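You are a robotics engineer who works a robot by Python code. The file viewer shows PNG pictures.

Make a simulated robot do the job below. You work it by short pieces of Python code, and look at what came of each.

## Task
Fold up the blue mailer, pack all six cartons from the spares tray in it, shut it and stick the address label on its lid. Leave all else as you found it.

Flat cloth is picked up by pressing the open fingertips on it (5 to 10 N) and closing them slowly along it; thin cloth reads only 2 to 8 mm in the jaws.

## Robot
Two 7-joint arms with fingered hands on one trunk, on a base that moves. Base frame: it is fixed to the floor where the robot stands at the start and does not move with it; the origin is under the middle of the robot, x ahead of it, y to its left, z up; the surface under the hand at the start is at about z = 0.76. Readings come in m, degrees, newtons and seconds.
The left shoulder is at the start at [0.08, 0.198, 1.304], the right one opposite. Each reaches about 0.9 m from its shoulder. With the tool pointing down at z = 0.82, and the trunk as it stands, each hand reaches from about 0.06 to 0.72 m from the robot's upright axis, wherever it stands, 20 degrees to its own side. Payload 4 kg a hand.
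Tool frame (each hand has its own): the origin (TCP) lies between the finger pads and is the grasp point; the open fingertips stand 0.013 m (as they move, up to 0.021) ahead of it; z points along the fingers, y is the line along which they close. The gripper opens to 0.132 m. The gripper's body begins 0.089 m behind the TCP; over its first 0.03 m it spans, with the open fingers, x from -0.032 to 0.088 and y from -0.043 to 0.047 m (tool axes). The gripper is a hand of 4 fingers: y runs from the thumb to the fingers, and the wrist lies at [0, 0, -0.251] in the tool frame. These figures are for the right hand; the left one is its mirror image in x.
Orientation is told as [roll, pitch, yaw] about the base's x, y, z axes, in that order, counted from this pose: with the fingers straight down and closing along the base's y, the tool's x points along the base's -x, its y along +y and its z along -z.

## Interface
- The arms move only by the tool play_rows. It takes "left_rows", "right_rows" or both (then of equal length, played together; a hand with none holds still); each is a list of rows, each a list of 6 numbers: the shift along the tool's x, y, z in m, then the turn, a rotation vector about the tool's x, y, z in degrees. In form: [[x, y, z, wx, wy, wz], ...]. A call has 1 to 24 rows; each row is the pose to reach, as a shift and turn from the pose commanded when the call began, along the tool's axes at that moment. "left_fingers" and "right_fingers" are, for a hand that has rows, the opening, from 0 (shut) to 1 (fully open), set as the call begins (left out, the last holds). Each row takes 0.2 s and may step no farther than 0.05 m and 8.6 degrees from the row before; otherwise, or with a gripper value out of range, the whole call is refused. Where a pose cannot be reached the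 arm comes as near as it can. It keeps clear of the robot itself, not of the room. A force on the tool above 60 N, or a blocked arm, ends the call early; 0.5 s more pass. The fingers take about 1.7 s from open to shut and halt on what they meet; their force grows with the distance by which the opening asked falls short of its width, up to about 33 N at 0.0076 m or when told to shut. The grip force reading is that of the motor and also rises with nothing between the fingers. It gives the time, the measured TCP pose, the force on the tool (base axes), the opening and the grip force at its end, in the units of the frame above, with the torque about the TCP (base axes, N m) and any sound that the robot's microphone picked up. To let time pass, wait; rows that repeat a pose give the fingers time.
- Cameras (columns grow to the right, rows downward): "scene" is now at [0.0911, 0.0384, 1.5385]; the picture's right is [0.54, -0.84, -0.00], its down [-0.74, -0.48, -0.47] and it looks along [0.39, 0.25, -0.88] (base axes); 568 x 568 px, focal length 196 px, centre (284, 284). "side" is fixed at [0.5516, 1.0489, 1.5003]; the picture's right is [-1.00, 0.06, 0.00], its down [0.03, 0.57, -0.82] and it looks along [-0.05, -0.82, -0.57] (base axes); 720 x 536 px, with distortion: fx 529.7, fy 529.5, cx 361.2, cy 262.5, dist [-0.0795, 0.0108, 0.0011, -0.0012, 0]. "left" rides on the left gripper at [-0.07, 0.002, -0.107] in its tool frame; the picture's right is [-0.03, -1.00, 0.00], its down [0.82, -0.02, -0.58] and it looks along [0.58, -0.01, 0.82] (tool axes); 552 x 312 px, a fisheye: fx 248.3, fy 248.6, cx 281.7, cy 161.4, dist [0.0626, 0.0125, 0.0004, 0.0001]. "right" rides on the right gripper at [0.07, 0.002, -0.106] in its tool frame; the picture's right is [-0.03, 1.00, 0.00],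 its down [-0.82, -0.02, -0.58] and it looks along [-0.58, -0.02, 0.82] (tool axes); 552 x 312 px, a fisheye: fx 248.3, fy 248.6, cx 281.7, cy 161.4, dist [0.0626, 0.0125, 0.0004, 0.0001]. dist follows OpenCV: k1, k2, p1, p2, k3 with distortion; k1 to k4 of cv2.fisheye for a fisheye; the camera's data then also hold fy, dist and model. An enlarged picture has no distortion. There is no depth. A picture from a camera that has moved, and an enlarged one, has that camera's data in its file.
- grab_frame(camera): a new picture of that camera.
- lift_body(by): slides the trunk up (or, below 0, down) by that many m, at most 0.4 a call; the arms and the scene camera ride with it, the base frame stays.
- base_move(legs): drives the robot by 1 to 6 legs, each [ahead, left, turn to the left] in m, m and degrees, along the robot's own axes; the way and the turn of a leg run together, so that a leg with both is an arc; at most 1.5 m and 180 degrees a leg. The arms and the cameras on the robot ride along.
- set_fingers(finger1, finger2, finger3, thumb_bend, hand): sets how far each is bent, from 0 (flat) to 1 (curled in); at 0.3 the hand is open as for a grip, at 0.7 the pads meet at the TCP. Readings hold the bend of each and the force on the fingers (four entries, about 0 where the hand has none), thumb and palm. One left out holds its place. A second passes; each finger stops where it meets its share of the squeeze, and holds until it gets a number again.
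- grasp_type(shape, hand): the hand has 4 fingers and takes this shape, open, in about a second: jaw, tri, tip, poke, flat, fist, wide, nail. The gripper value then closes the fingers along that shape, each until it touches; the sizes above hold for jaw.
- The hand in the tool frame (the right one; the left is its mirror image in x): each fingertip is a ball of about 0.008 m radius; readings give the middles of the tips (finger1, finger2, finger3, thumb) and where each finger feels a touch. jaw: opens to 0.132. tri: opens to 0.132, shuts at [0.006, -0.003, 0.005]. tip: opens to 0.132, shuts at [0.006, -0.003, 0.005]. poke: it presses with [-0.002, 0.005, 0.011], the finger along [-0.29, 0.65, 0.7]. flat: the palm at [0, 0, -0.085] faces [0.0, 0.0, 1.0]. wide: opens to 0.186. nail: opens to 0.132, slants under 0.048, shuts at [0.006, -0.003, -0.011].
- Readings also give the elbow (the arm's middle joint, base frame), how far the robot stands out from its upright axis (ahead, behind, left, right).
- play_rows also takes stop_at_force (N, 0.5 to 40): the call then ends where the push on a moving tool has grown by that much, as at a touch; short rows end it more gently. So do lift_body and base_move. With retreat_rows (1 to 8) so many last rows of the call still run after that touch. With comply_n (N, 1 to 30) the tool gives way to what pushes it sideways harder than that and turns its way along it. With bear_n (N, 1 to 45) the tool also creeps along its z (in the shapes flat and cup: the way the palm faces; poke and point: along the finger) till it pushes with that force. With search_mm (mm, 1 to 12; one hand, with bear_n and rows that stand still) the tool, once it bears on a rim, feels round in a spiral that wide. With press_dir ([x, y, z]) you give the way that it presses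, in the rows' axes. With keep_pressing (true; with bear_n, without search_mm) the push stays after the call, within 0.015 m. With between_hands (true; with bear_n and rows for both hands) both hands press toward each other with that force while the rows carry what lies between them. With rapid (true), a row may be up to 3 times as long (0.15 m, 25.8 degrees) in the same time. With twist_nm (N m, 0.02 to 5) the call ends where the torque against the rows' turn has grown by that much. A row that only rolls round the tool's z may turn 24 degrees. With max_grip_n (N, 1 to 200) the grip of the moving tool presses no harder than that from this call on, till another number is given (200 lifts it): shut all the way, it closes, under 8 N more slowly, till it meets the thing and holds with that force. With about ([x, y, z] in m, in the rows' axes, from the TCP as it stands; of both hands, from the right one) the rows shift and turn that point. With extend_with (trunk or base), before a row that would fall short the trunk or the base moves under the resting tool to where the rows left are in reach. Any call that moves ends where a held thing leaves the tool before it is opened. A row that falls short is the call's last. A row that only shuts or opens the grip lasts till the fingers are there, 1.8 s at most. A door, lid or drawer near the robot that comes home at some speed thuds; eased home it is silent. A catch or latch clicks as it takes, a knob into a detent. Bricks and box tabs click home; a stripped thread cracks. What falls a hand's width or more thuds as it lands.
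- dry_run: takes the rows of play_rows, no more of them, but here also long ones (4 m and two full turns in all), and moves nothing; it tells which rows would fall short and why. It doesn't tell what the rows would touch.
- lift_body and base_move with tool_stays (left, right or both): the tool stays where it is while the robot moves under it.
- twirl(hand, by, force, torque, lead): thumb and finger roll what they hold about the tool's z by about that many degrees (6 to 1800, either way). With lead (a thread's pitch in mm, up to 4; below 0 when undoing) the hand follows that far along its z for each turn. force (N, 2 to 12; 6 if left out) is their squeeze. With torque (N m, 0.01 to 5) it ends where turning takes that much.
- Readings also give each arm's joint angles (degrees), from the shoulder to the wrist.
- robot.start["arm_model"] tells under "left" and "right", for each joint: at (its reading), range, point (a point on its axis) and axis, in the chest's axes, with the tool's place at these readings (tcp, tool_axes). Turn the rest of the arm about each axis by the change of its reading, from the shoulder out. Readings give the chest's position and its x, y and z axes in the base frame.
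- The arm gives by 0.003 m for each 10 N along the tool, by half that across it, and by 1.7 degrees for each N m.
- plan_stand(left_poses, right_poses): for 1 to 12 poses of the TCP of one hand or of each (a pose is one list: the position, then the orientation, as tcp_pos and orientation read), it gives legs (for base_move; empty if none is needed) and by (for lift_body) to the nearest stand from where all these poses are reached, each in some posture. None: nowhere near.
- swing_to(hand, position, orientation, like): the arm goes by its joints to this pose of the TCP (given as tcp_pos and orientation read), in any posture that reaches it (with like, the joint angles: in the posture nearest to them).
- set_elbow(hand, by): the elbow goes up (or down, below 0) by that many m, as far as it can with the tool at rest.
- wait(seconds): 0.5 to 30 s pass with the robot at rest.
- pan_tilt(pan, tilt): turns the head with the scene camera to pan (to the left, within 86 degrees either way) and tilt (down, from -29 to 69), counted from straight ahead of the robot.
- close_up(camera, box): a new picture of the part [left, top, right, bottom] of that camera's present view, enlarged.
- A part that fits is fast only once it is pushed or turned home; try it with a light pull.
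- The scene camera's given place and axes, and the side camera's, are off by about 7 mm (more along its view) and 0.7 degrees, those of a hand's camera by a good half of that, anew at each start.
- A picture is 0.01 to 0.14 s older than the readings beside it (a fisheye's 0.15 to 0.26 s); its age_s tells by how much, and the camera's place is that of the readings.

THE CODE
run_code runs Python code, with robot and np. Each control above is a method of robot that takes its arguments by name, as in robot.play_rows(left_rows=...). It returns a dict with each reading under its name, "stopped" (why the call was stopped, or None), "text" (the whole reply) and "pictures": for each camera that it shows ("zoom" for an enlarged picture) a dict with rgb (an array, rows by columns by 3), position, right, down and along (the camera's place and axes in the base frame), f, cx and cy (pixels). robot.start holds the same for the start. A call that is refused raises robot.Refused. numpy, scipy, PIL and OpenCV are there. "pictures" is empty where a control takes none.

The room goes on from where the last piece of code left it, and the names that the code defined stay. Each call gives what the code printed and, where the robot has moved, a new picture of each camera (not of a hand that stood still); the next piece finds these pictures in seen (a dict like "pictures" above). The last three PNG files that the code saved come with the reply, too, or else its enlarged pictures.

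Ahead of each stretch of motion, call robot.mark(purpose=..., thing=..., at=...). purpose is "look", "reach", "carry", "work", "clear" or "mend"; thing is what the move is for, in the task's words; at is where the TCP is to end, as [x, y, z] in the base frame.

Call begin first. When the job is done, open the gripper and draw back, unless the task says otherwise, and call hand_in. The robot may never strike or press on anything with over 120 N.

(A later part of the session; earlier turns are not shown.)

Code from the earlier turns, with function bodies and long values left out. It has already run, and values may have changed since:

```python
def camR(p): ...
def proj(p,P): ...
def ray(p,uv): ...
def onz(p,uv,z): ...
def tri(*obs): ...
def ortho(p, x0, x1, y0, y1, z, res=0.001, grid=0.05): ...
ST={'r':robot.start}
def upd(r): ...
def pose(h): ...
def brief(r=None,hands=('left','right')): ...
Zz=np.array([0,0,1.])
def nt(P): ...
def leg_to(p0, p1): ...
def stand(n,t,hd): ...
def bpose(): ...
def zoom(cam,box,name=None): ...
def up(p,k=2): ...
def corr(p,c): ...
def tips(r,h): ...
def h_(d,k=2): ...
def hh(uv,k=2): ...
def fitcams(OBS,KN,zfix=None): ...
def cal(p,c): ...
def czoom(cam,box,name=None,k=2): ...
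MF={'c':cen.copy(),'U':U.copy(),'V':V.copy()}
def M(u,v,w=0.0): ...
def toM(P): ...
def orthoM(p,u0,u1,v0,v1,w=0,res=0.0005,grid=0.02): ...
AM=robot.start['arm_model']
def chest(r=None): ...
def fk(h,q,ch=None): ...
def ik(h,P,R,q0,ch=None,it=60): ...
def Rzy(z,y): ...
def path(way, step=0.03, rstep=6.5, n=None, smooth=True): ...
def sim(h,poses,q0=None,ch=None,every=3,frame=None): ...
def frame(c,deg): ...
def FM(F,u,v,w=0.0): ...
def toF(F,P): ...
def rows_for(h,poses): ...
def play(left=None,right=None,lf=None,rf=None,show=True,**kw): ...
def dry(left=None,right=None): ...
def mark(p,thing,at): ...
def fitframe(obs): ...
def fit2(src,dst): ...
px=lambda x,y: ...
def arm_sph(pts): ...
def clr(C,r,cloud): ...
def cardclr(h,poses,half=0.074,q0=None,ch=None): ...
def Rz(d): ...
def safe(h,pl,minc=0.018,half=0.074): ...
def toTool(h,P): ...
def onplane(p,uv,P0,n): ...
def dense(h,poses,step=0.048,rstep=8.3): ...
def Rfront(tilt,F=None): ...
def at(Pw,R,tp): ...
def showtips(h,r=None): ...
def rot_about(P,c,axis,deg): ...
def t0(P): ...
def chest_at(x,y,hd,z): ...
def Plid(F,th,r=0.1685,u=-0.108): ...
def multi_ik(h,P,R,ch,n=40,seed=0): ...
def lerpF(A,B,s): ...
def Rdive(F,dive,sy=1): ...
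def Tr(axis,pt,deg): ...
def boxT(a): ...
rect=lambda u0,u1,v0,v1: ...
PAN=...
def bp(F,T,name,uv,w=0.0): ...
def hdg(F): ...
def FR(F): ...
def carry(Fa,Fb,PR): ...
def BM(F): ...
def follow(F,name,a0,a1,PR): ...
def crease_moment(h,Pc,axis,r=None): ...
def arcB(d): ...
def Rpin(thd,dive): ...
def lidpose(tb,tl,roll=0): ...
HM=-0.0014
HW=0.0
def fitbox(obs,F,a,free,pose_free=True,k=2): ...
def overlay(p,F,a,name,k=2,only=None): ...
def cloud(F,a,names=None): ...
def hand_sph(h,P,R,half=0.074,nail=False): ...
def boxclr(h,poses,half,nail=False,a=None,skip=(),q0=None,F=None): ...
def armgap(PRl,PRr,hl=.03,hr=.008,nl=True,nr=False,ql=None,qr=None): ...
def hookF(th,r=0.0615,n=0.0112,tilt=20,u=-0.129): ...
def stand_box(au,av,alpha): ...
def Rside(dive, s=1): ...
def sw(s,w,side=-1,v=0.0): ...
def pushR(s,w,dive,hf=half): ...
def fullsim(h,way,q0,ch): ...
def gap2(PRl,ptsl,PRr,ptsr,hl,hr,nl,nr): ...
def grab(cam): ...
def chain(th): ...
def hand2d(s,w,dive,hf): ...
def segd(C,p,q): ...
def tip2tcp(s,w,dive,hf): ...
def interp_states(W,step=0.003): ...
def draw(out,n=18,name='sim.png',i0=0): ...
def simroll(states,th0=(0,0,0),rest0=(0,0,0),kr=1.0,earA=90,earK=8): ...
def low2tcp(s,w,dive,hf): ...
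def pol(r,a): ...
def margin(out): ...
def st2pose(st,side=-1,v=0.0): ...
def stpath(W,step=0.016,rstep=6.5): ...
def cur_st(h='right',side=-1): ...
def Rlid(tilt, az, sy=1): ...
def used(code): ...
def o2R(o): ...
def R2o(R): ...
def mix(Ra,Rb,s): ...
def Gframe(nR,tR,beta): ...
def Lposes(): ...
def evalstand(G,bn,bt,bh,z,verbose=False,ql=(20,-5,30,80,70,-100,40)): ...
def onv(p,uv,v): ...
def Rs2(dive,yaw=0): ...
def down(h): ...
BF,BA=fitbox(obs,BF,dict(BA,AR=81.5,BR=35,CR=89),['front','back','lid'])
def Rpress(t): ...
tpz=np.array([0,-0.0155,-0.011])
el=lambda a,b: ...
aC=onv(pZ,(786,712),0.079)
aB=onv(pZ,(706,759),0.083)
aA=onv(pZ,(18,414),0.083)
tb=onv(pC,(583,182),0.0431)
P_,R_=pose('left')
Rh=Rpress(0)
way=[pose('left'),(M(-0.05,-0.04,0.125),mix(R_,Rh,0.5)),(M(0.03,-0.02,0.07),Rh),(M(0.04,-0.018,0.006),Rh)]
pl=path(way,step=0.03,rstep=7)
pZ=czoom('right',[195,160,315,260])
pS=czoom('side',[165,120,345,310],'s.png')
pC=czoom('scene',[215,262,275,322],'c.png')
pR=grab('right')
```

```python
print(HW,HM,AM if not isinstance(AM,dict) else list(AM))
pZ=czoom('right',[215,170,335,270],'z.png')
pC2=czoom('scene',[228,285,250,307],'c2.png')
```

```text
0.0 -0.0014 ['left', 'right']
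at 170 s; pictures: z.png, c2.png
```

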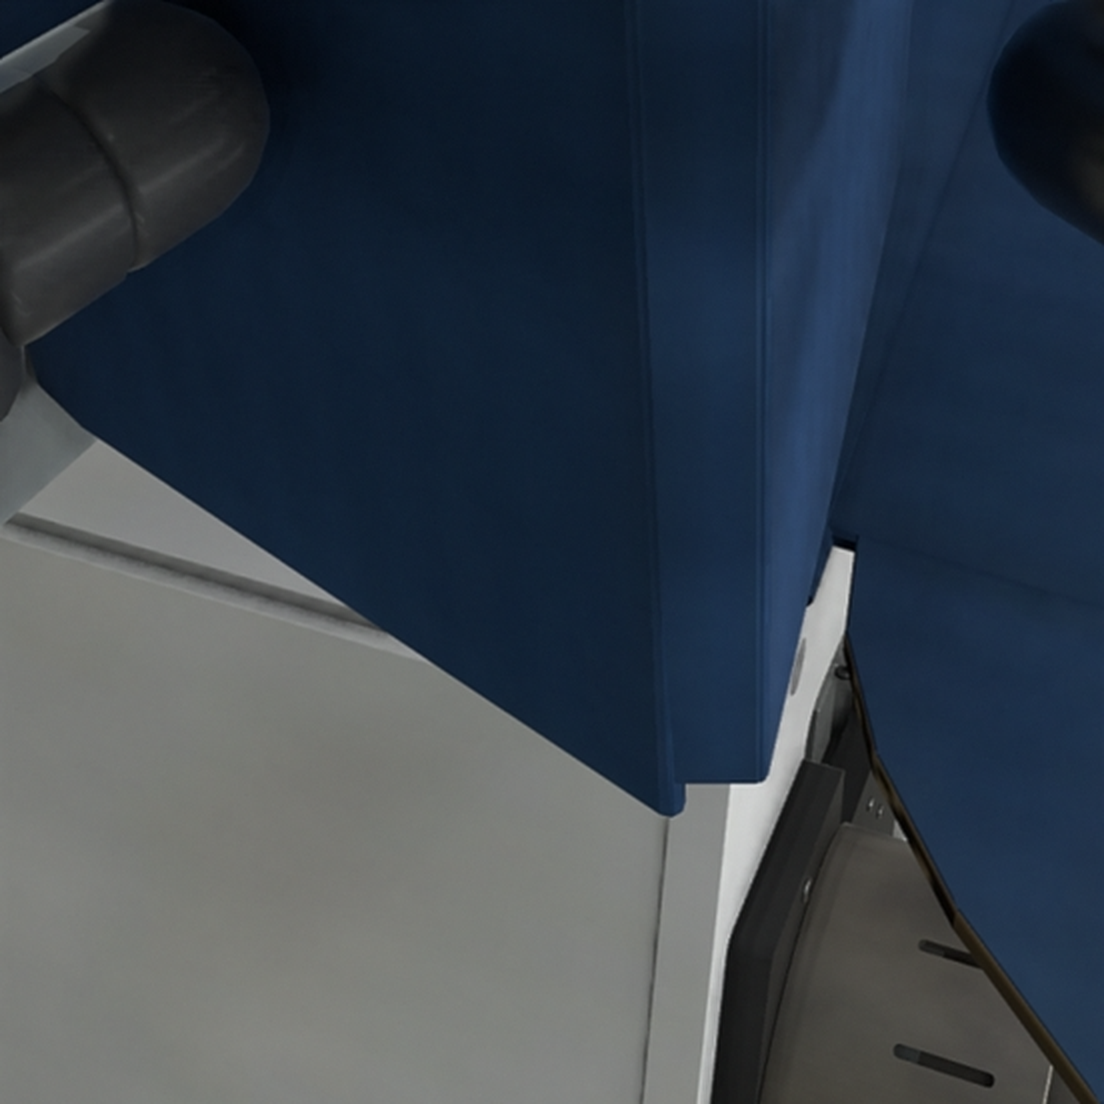

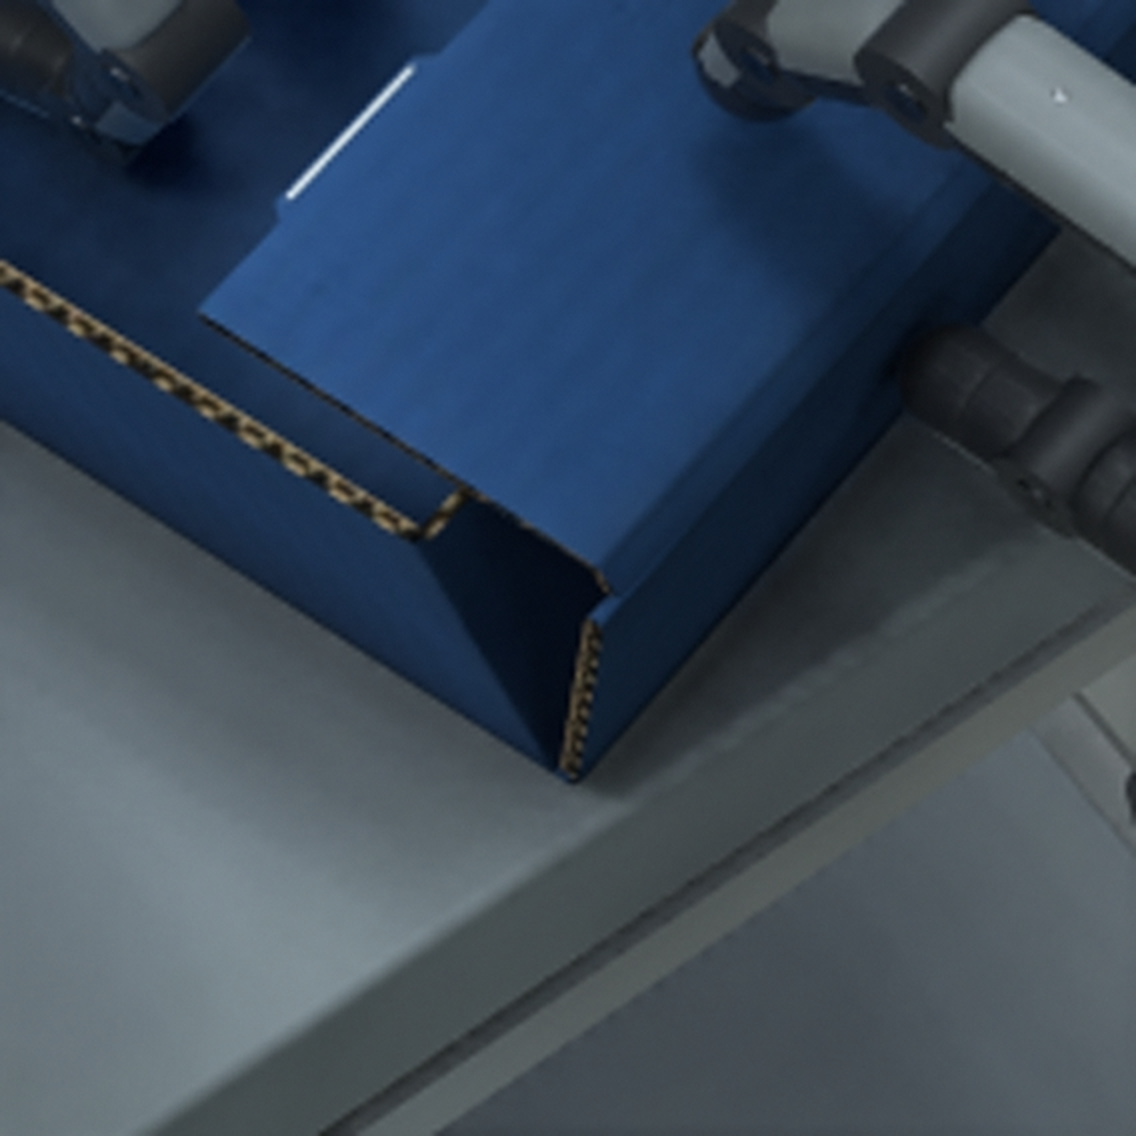

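```python
HW=-0.0014
PAN['BL']=[(0.201,-0.079),(0.2076,-0.079),(0.2076,0.079),(0.201,0.079)]
a=dict(front=88,back=85,eFR=82,eBR=82,AR=71,BR=30,CR=79)
obs=[(pS,(962,1042),'CL',(0.2806,0.0757)),(pS,(1226,880),'CL',(0.2806,-0.0757)),(pS,(1107,692),'eFL',(0.2,-0.139)),(pS,(795,860),'eBL',(0.2,0.139)),
(pS,(201,263),'dR',(-0.181,0.287)),(pS,(703,528),'dL',(0.181,0.287)),
(pC2,(572,776),'AR',(-0.125,-0.083)),(pC2,(420,533),'front',(-0.123,-0.157)),(pC2,(594,624),'AR',(-0.201,-0.083)),(pC2,(200,315),'CR',(-0.2806,-0.0757)),(pC,(662,50),'CR',(-0.2806,0.0757)),(pC,(924,162),'AR',(-0.201,0.083)),
(pZ,(671,812),'AR',(-0.201,0.083)),(pZ,(757,780),'BR',(-0.207,0.079))]
G,a=fitbox(obs,BF,a,['front','back','lid','AR','BR','CR','CL'])
print(toF(BF,G['c']))
overlay(pC,G,a,'c.png'); overlay(pZ,G,a,'z.png')
MF.update(G); showtips('right'); showtips('left'); MF.update(BF)
```

```text
centre(M0) [-0.1562  0.0135] hdg 133.9 {'front': np.float64(86.0), 'back': np.float64(84.4), 'lid': np.float64(2.3), 'AR': np.float64(71.9), 'BR': np.float64(32.2), 'CR': np.float64(81.7), 'CL': np.float64(1.2)} res mm [0.5 0.1 0.4 0.7 1.4 1.1 1.5 0.5 0.6 0.7 0.4 0.8 1.3 0.8]
[0.00611953 0.00145319 0.        ]
  tips [[-0.1254, -0.0145, 0.0926], [-0.1264, 0.0223, 0.094], [-0.148, 0.0214, 0.0334], [-0.1473, -0.0145, 0.0319]] F(uvw) [-0.6 -0.2  0.2] ff [0.0, 0.0, 0.0, 0.0, 0.3, 0.1]
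  tips [[0.0192, -0.0362, 0.0062], [0.0184, 0.0001, 0.0065], [0.0491, -0.0009, 0.0064], [0.049, -0.0367, 0.006]] F(uvw) [-2.  -6.  18.3] ff [5.3, 5.0, 2.6, 0.0, 5.5, 0.0]
  touch [[-0.0179, 0.0146, -0.0041], [0.0182, 0.0146, -0.0043], [0.0181, -0.0154, -0.004], [-0.0183, -0.0158, -0.0043]]
at 170 s; pictures: c.png, z.png
```

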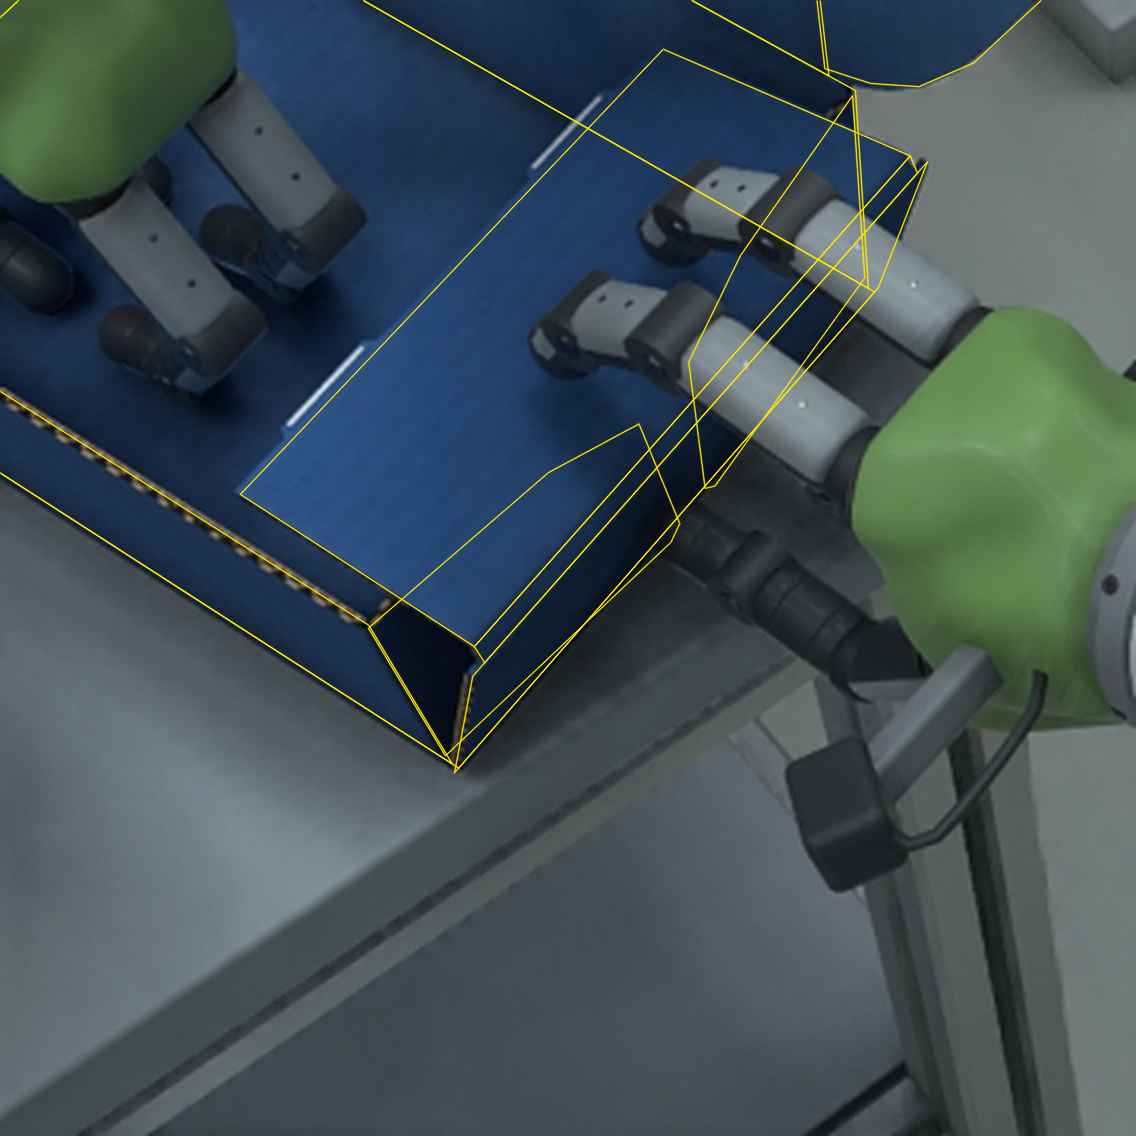

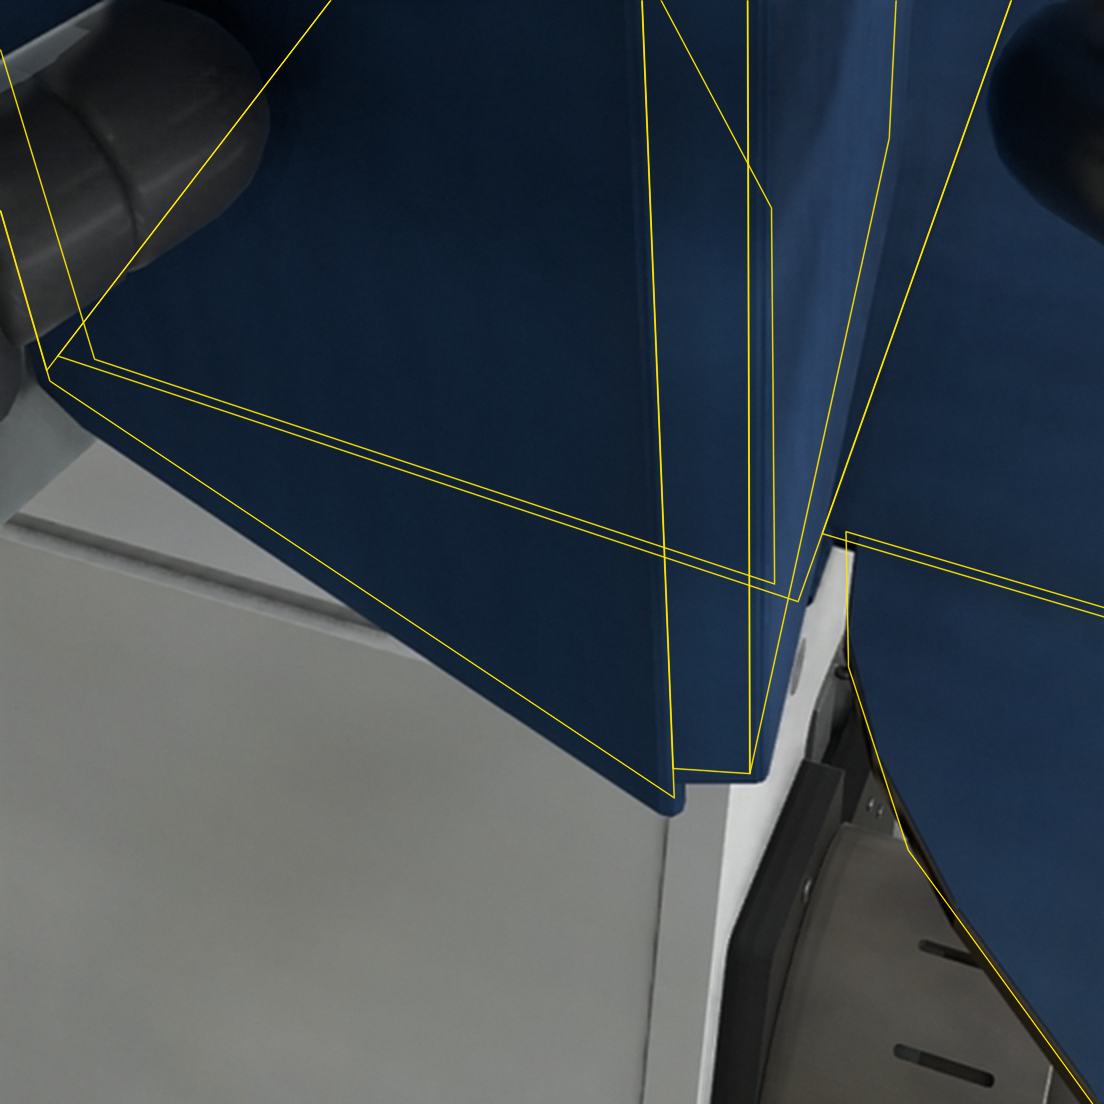

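```python
BF=G; MF.update(BF); hf=0.032
def tipst(si,wi,so,hf):
    d=np.degrees(np.arcsin((si-so)/(2*hf))); return tip2tcp(si,wi,d,hf)
print(cur_st())
for hh_ in (0.032,0.025,0.022):
    st=tipst(-0.003,0.091,-0.0092,hh_); print(np.round(st,4)); P=st2pose(st)
    dry(right=[P])
    q,e=ik('right',*P,ST['r']['right_joint angles']); print(np.round(q),e)
print(ST['r']['right_fingertips'])
print(nt(M(-0.125,0)),nt(M(-0.17,0.02)),nt(M(-0.17,-0.02)))
```

```text
(np.float64(-0.016713560535781435), np.float64(0.06510000000000005), np.float64(19.7094704325284), 0.032)
[-0.0111  0.0596  5.5592  0.032 ]
every row is in reach
right fingertips at the last pose, as now bent (base frame): [[0.851, -0.243, 0.857], [0.877, -0.218, 0.857], [0.882, -0.223, 0.793], [0.856, -0.248, 0.792]]
[ -21.    8.    3.   61.  116.  -43. -102.] 4.388339162677604e-06
[-0.0111  0.0668  7.123   0.025 ]
every row is in reach
right fingertips at the last pose, as now bent (base frame): [[0.851, -0.243, 0.864], [0.877, -0.218, 0.864], [0.882, -0.224, 0.8], [0.856, -0.249, 0.799]]
[-21.   5.   6.  63. 110. -41. -95.] 8.558944817931772e-06
[-0.0111  0.0699  8.1005  0.022 ]
every row is in reach
right fingertips at the last pose, as now bent (base frame): [[0.85, -0.242, 0.866], [0.876, -0.217, 0.867], [0.883, -0.224, 0.803], [0.857, -0.249, 0.802]]
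[-21.   4.   8.  64. 106. -41. -92.] 2.452855060915662e-06
[[0.0187, 0.0311, 0.0055], [-0.0181, 0.0327, 0.0052], [-0.0182, -0.0317, 0.0053], [0.0176, -0.0334, 0.0054]]
[ 0.668 -0.592  0.764] [ 0.7   -0.629  0.764] [ 0.662 -0.641  0.764]
at 170 s; pictures: scene, side
```

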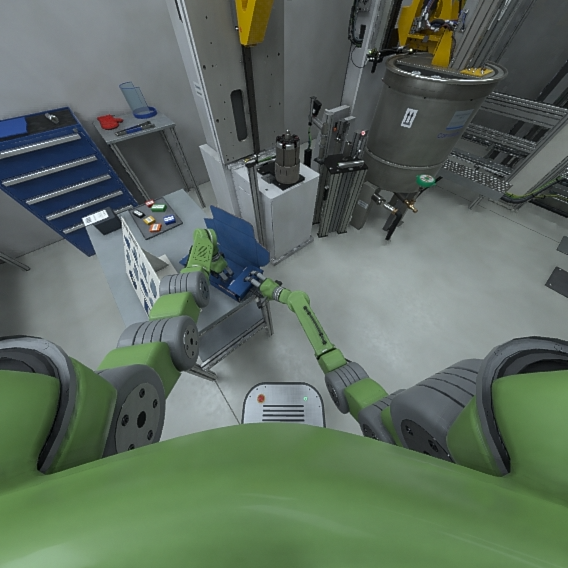

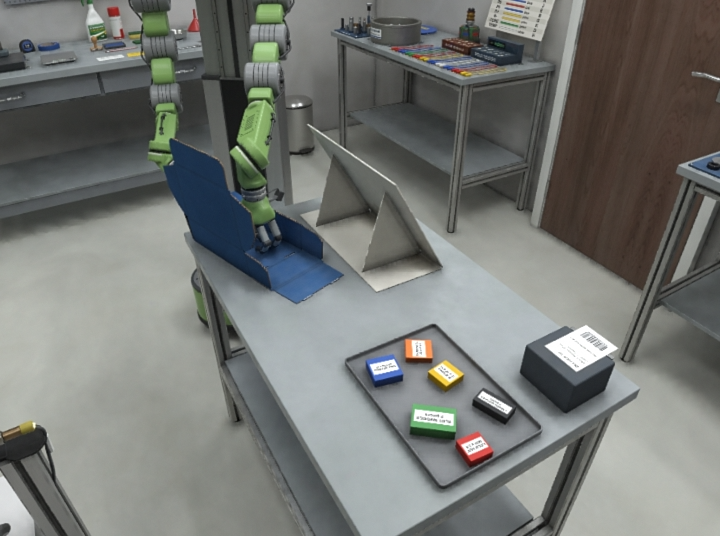

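```python
st=tipst(-0.003,0.0925,-0.0090,0.032); P=st2pose(st)
mark('work','blue mailer, right side wall',P[0])
r=play(right=path([pose('right'),P],step=0.006,rstep=4)+[P],max_grip_n=200)
showtips('right')
pZ=czoom('right',[215,170,335,270],'z.png'); pC2=czoom('scene',[226,283,252,309],'c2.png')
```

```text
t 171.3 stopped: None | base [0.8883, -0.8125, 77.5] chest z 1.3
  left [0.7394, -0.1249, 0.7604] [-0.2, 0.2, -135.6] F [-2.2, -4.4, 16.8] open 0.0142 grip 0.1 ff [3.4, 5.4, 3.0, 0.0, 5.5, 0.0] elbow [0.7252, -0.4147, 1.1106] q [9.9, 44.2, 10.6, 22.9, 152.4, 92.5, 19.7]
  right [0.8714, -0.2351, 0.826] [84.3, 0.0, 43.7] F [2.3, -1.6, -0.3] open 0.0479 grip 0.0 ff [0.1, 0.1, 2.8, 0.1, 0.0, 0.0] elbow [1.086, -0.6943, 0.9742] q [-21.1, 5.8, 4.9, 62.4, 114.7, -42.2, -100.1]
  TEXT: right joints allow a turn about the tool's z of: [290.0, -70.0] | stops so far: 2
  tips [[-0.1282, -0.0181, 0.0929], [-0.1285, 0.0187, 0.0945], [-0.1348, 0.0188, 0.0304], [-0.135, -0.018, 0.0302]] F(uvw) [-2.7  0.5 -0.3] ff [0.1, 0.1, 2.8, 0.1, 0.0, 0.0]
  touch [None, None, [-0.0167, -0.0315, 0.0146], None]
at 171 s; pictures: scene, right, side, z.png, c2.png
```

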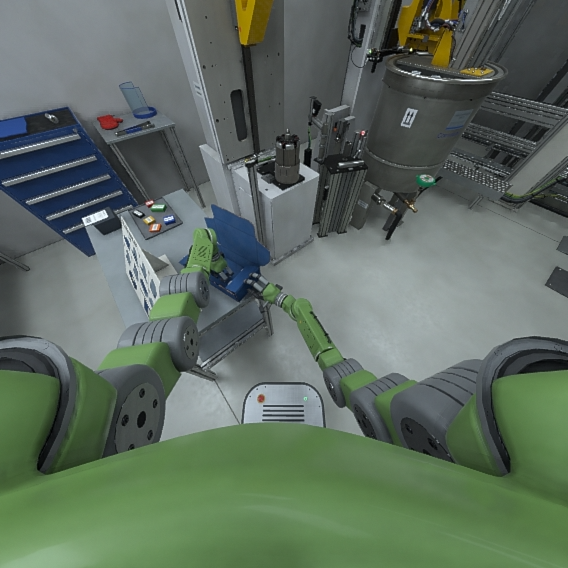

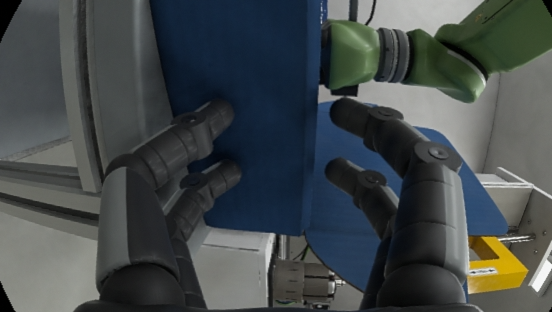

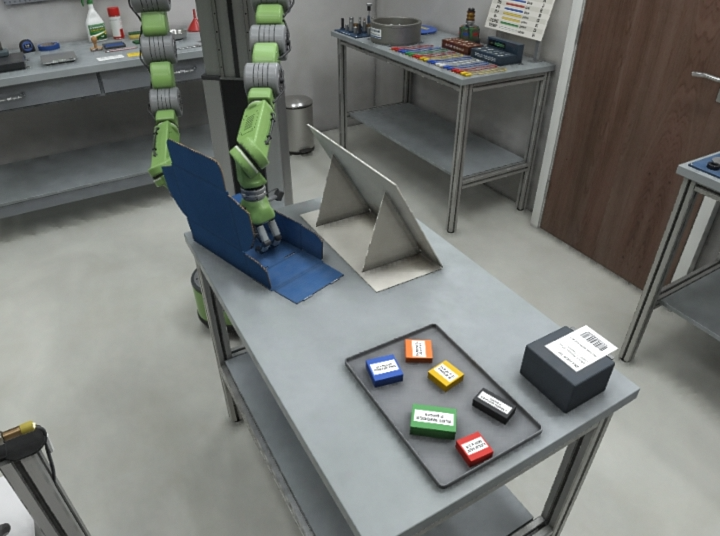

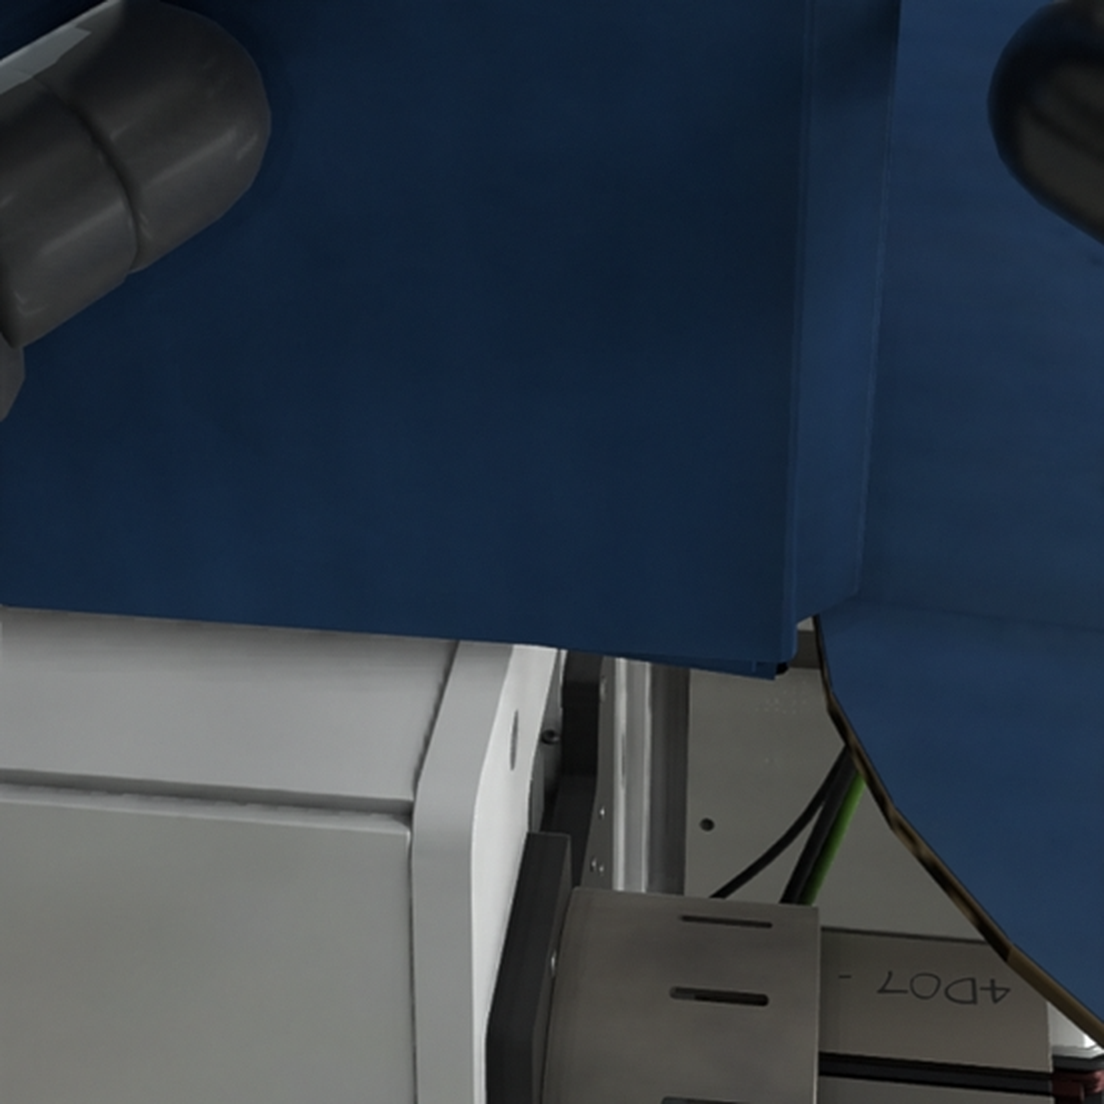

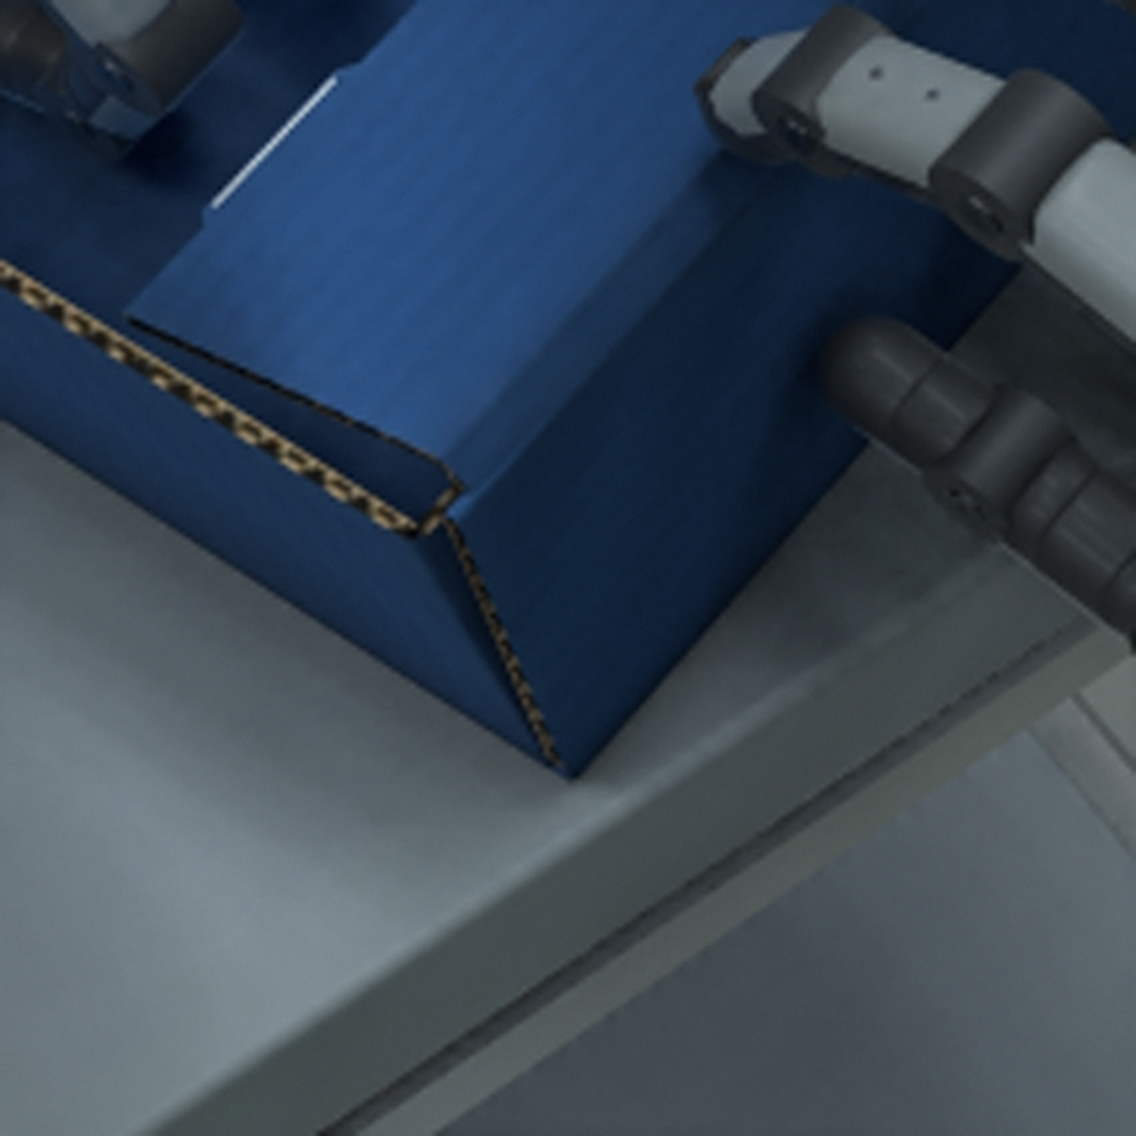

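```python
obs=[(pC2,(570,776),'AR',(-0.125,-0.083)),(pC2,(418,530),'front',(-0.123,-0.157)),(pC2,(445,520),'AR',(-0.201,-0.083)),(pC2,(128,319),'CR',(-0.2806,-0.0757)),(pC2,(444,464),'BR',(-0.207,-0.079)),
(pZ,(783,657),'AR',(-0.201,0.083)),(pZ,(848,596),'BR',(-0.207,0.079)),(pZ,(774,672),'back',(-0.123,0.157))]
a.update(AR=87)
G,a=fitbox(obs,BF,a,['front','back','AR','BR','CR'],pose_free=False)
T=boxT(a)
for nm,uv in(('AR',(-0.201,0)),('BR',(-0.207,0))): print(nm,np.round(toM(bp(BF,T,nm,uv,HM)),4))
overlay(pC2,G,a,'c2.png'); overlay(pZ,G,a,'z.png')
```

```text
centre(M0) [-0.1562  0.0135] hdg 133.9 {'front': np.float64(86.5), 'back': np.float64(83.1), 'AR': np.float64(89.6), 'BR': np.float64(30.3), 'CR': np.float64(82.9)} res mm [1.8 0.8 1.1 0.2 0.9 1.4 0.8 0.1]
AR [-0.1255 -0.      0.0746]
BR [-0.1226  0.      0.0798]
at 171 s; pictures: c2.png, z.png
```

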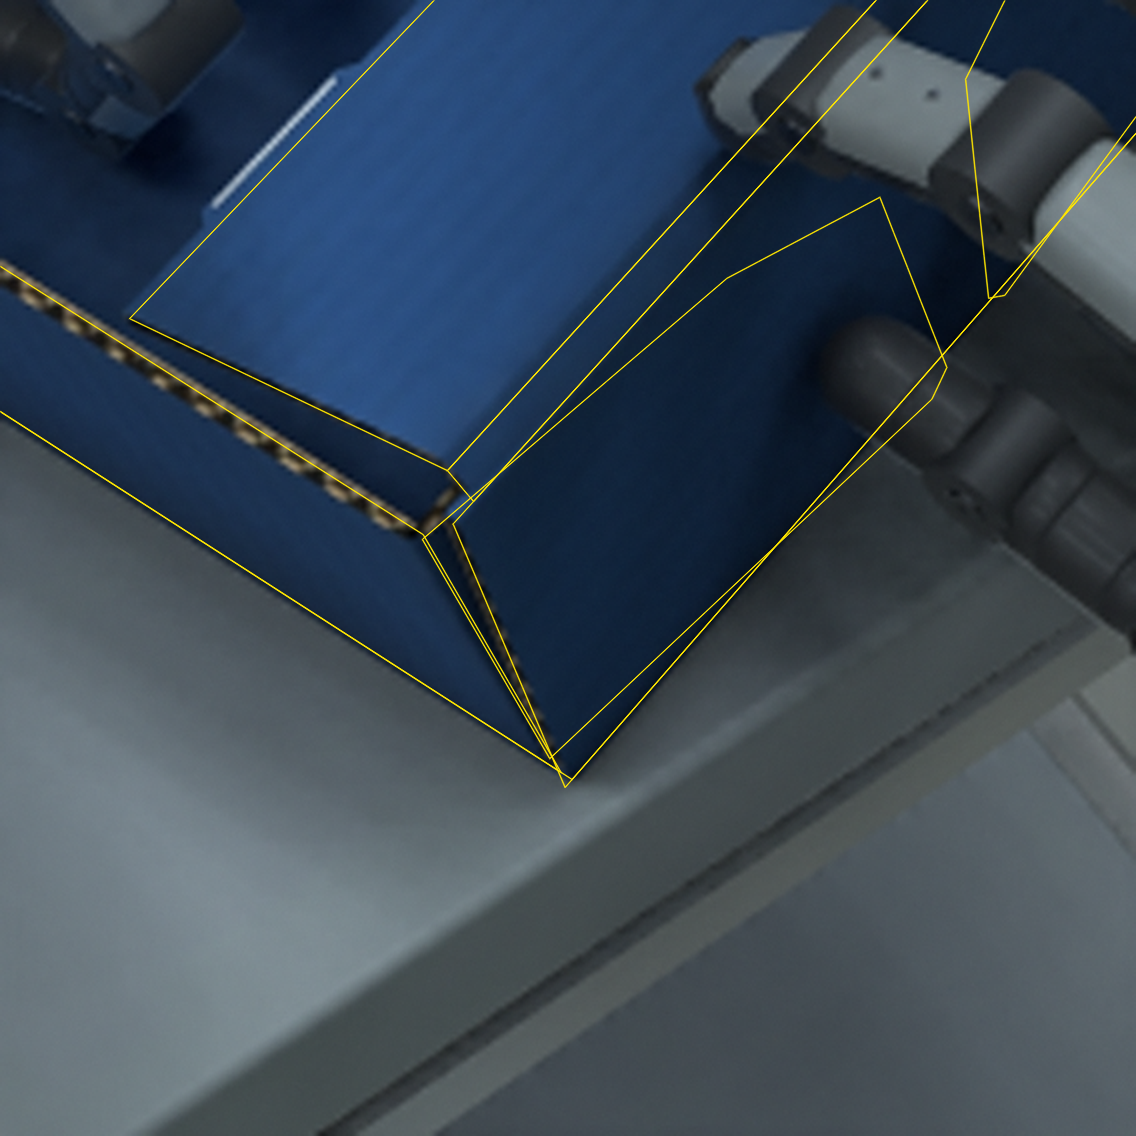

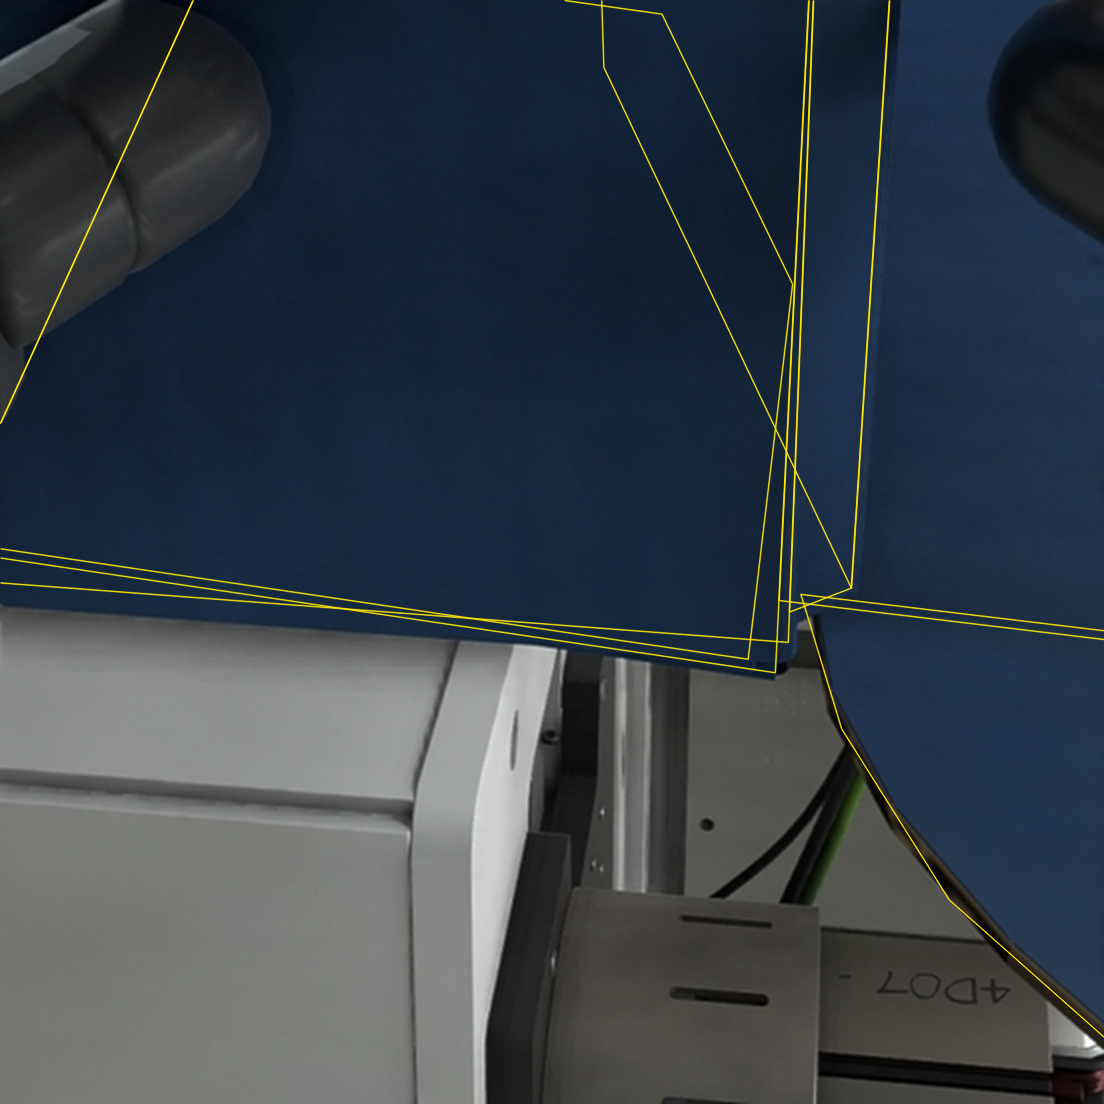

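```python
def dirv(h,phi,side=-1): return [float(x) for x in pose(h)[1].T@(-side*np.sin(np.radians(phi))*MF['U']-np.cos(np.radians(phi))*Zz)]
Wp=[cur_st(),tip2tcp(-0.0025,0.088,7,0.032),tip2tcp(-0.001,0.0855,11,0.032),tip2tcp(0.0,0.083,15,0.032)]
pl=[st2pose(s) for s in Wp[1:]]
mark('work','blue mailer, spine of right wall',pl[-1][0])
r=play(right=pl+[pl[-1]],show=False); showtips('right')
if not r['stopped']:
    r=upd(robot.play_rows(right_rows=[[0]*6]*8,bear_n=38,press_dir=dirv('right',25),keep_pressing=True)); brief(r); showtips('right')
def look():
    global pZ,pC2
    pZ=czoom('right',[215,170,335,270],'z.png'); pC2=czoom('scene',[226,283,252,309],'c2.png')
look()
```

```text
tips [[-0.1234, -0.0189, 0.0851], [-0.1223, 0.0166, 0.0849], [-0.1388, 0.0172, 0.0218], [-0.1393, -0.0196, 0.0215]] F(uvw) [-1.5 -1.6  3. ] ff [1.7, 1.7, 0.0, 0.1, 0.0, 0.0]
  touch [[0.018, 0.0287, 0.0085], [-0.0179, 0.0281, 0.0082], None, None]
t 174.7 stopped: None | base [0.8883, -0.8126, 77.5] chest z 1.2998
  left [0.7392, -0.1245, 0.7607] [-0.7, 0.4, -135.7] F [-3.8, -3.6, 22.8] open 0.0164 grip 0.1 ff [6.5, 6.6, 3.7, 0.1, 5.9, 0.1] elbow [0.7299, -0.4113, 1.1182] q [10.0, 47.1, 7.4, 21.5, 153.3, 90.1, 20.6]
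  right [0.8674, -0.231, 0.8012] [74.6, -0.6, 43.5] F [11.1, -10.2, 21.6] open 0.0474 grip 9.5 ff [17.9, 17.8, 12.9, 0.1, 18.9, 0.1] elbow [1.0815, -0.6833, 0.9788] q [-22.6, 5.4, 9.5, 60.4, 93.3, -37.7, -83.5]
  tips [[-0.1157, -0.0182, 0.0756], [-0.1156, 0.0183, 0.0758], [-0.1348, 0.0192, 0.0203], [-0.1339, -0.0159, 0.0164]] F(uvw) [-15.    0.9  21.6] ff [17.9, 17.8, 12.9, 0.1, 18.9, 0.1]
  touch [[0.0183, 0.0375, 0.0027], [-0.0181, 0.0379, 0.0027], [-0.0158, -0.0155, 0.0094], [0.0207, -0.0229, 0.012]]
at 175 s; pictures: scene, right, side, z.png, c2.png
```

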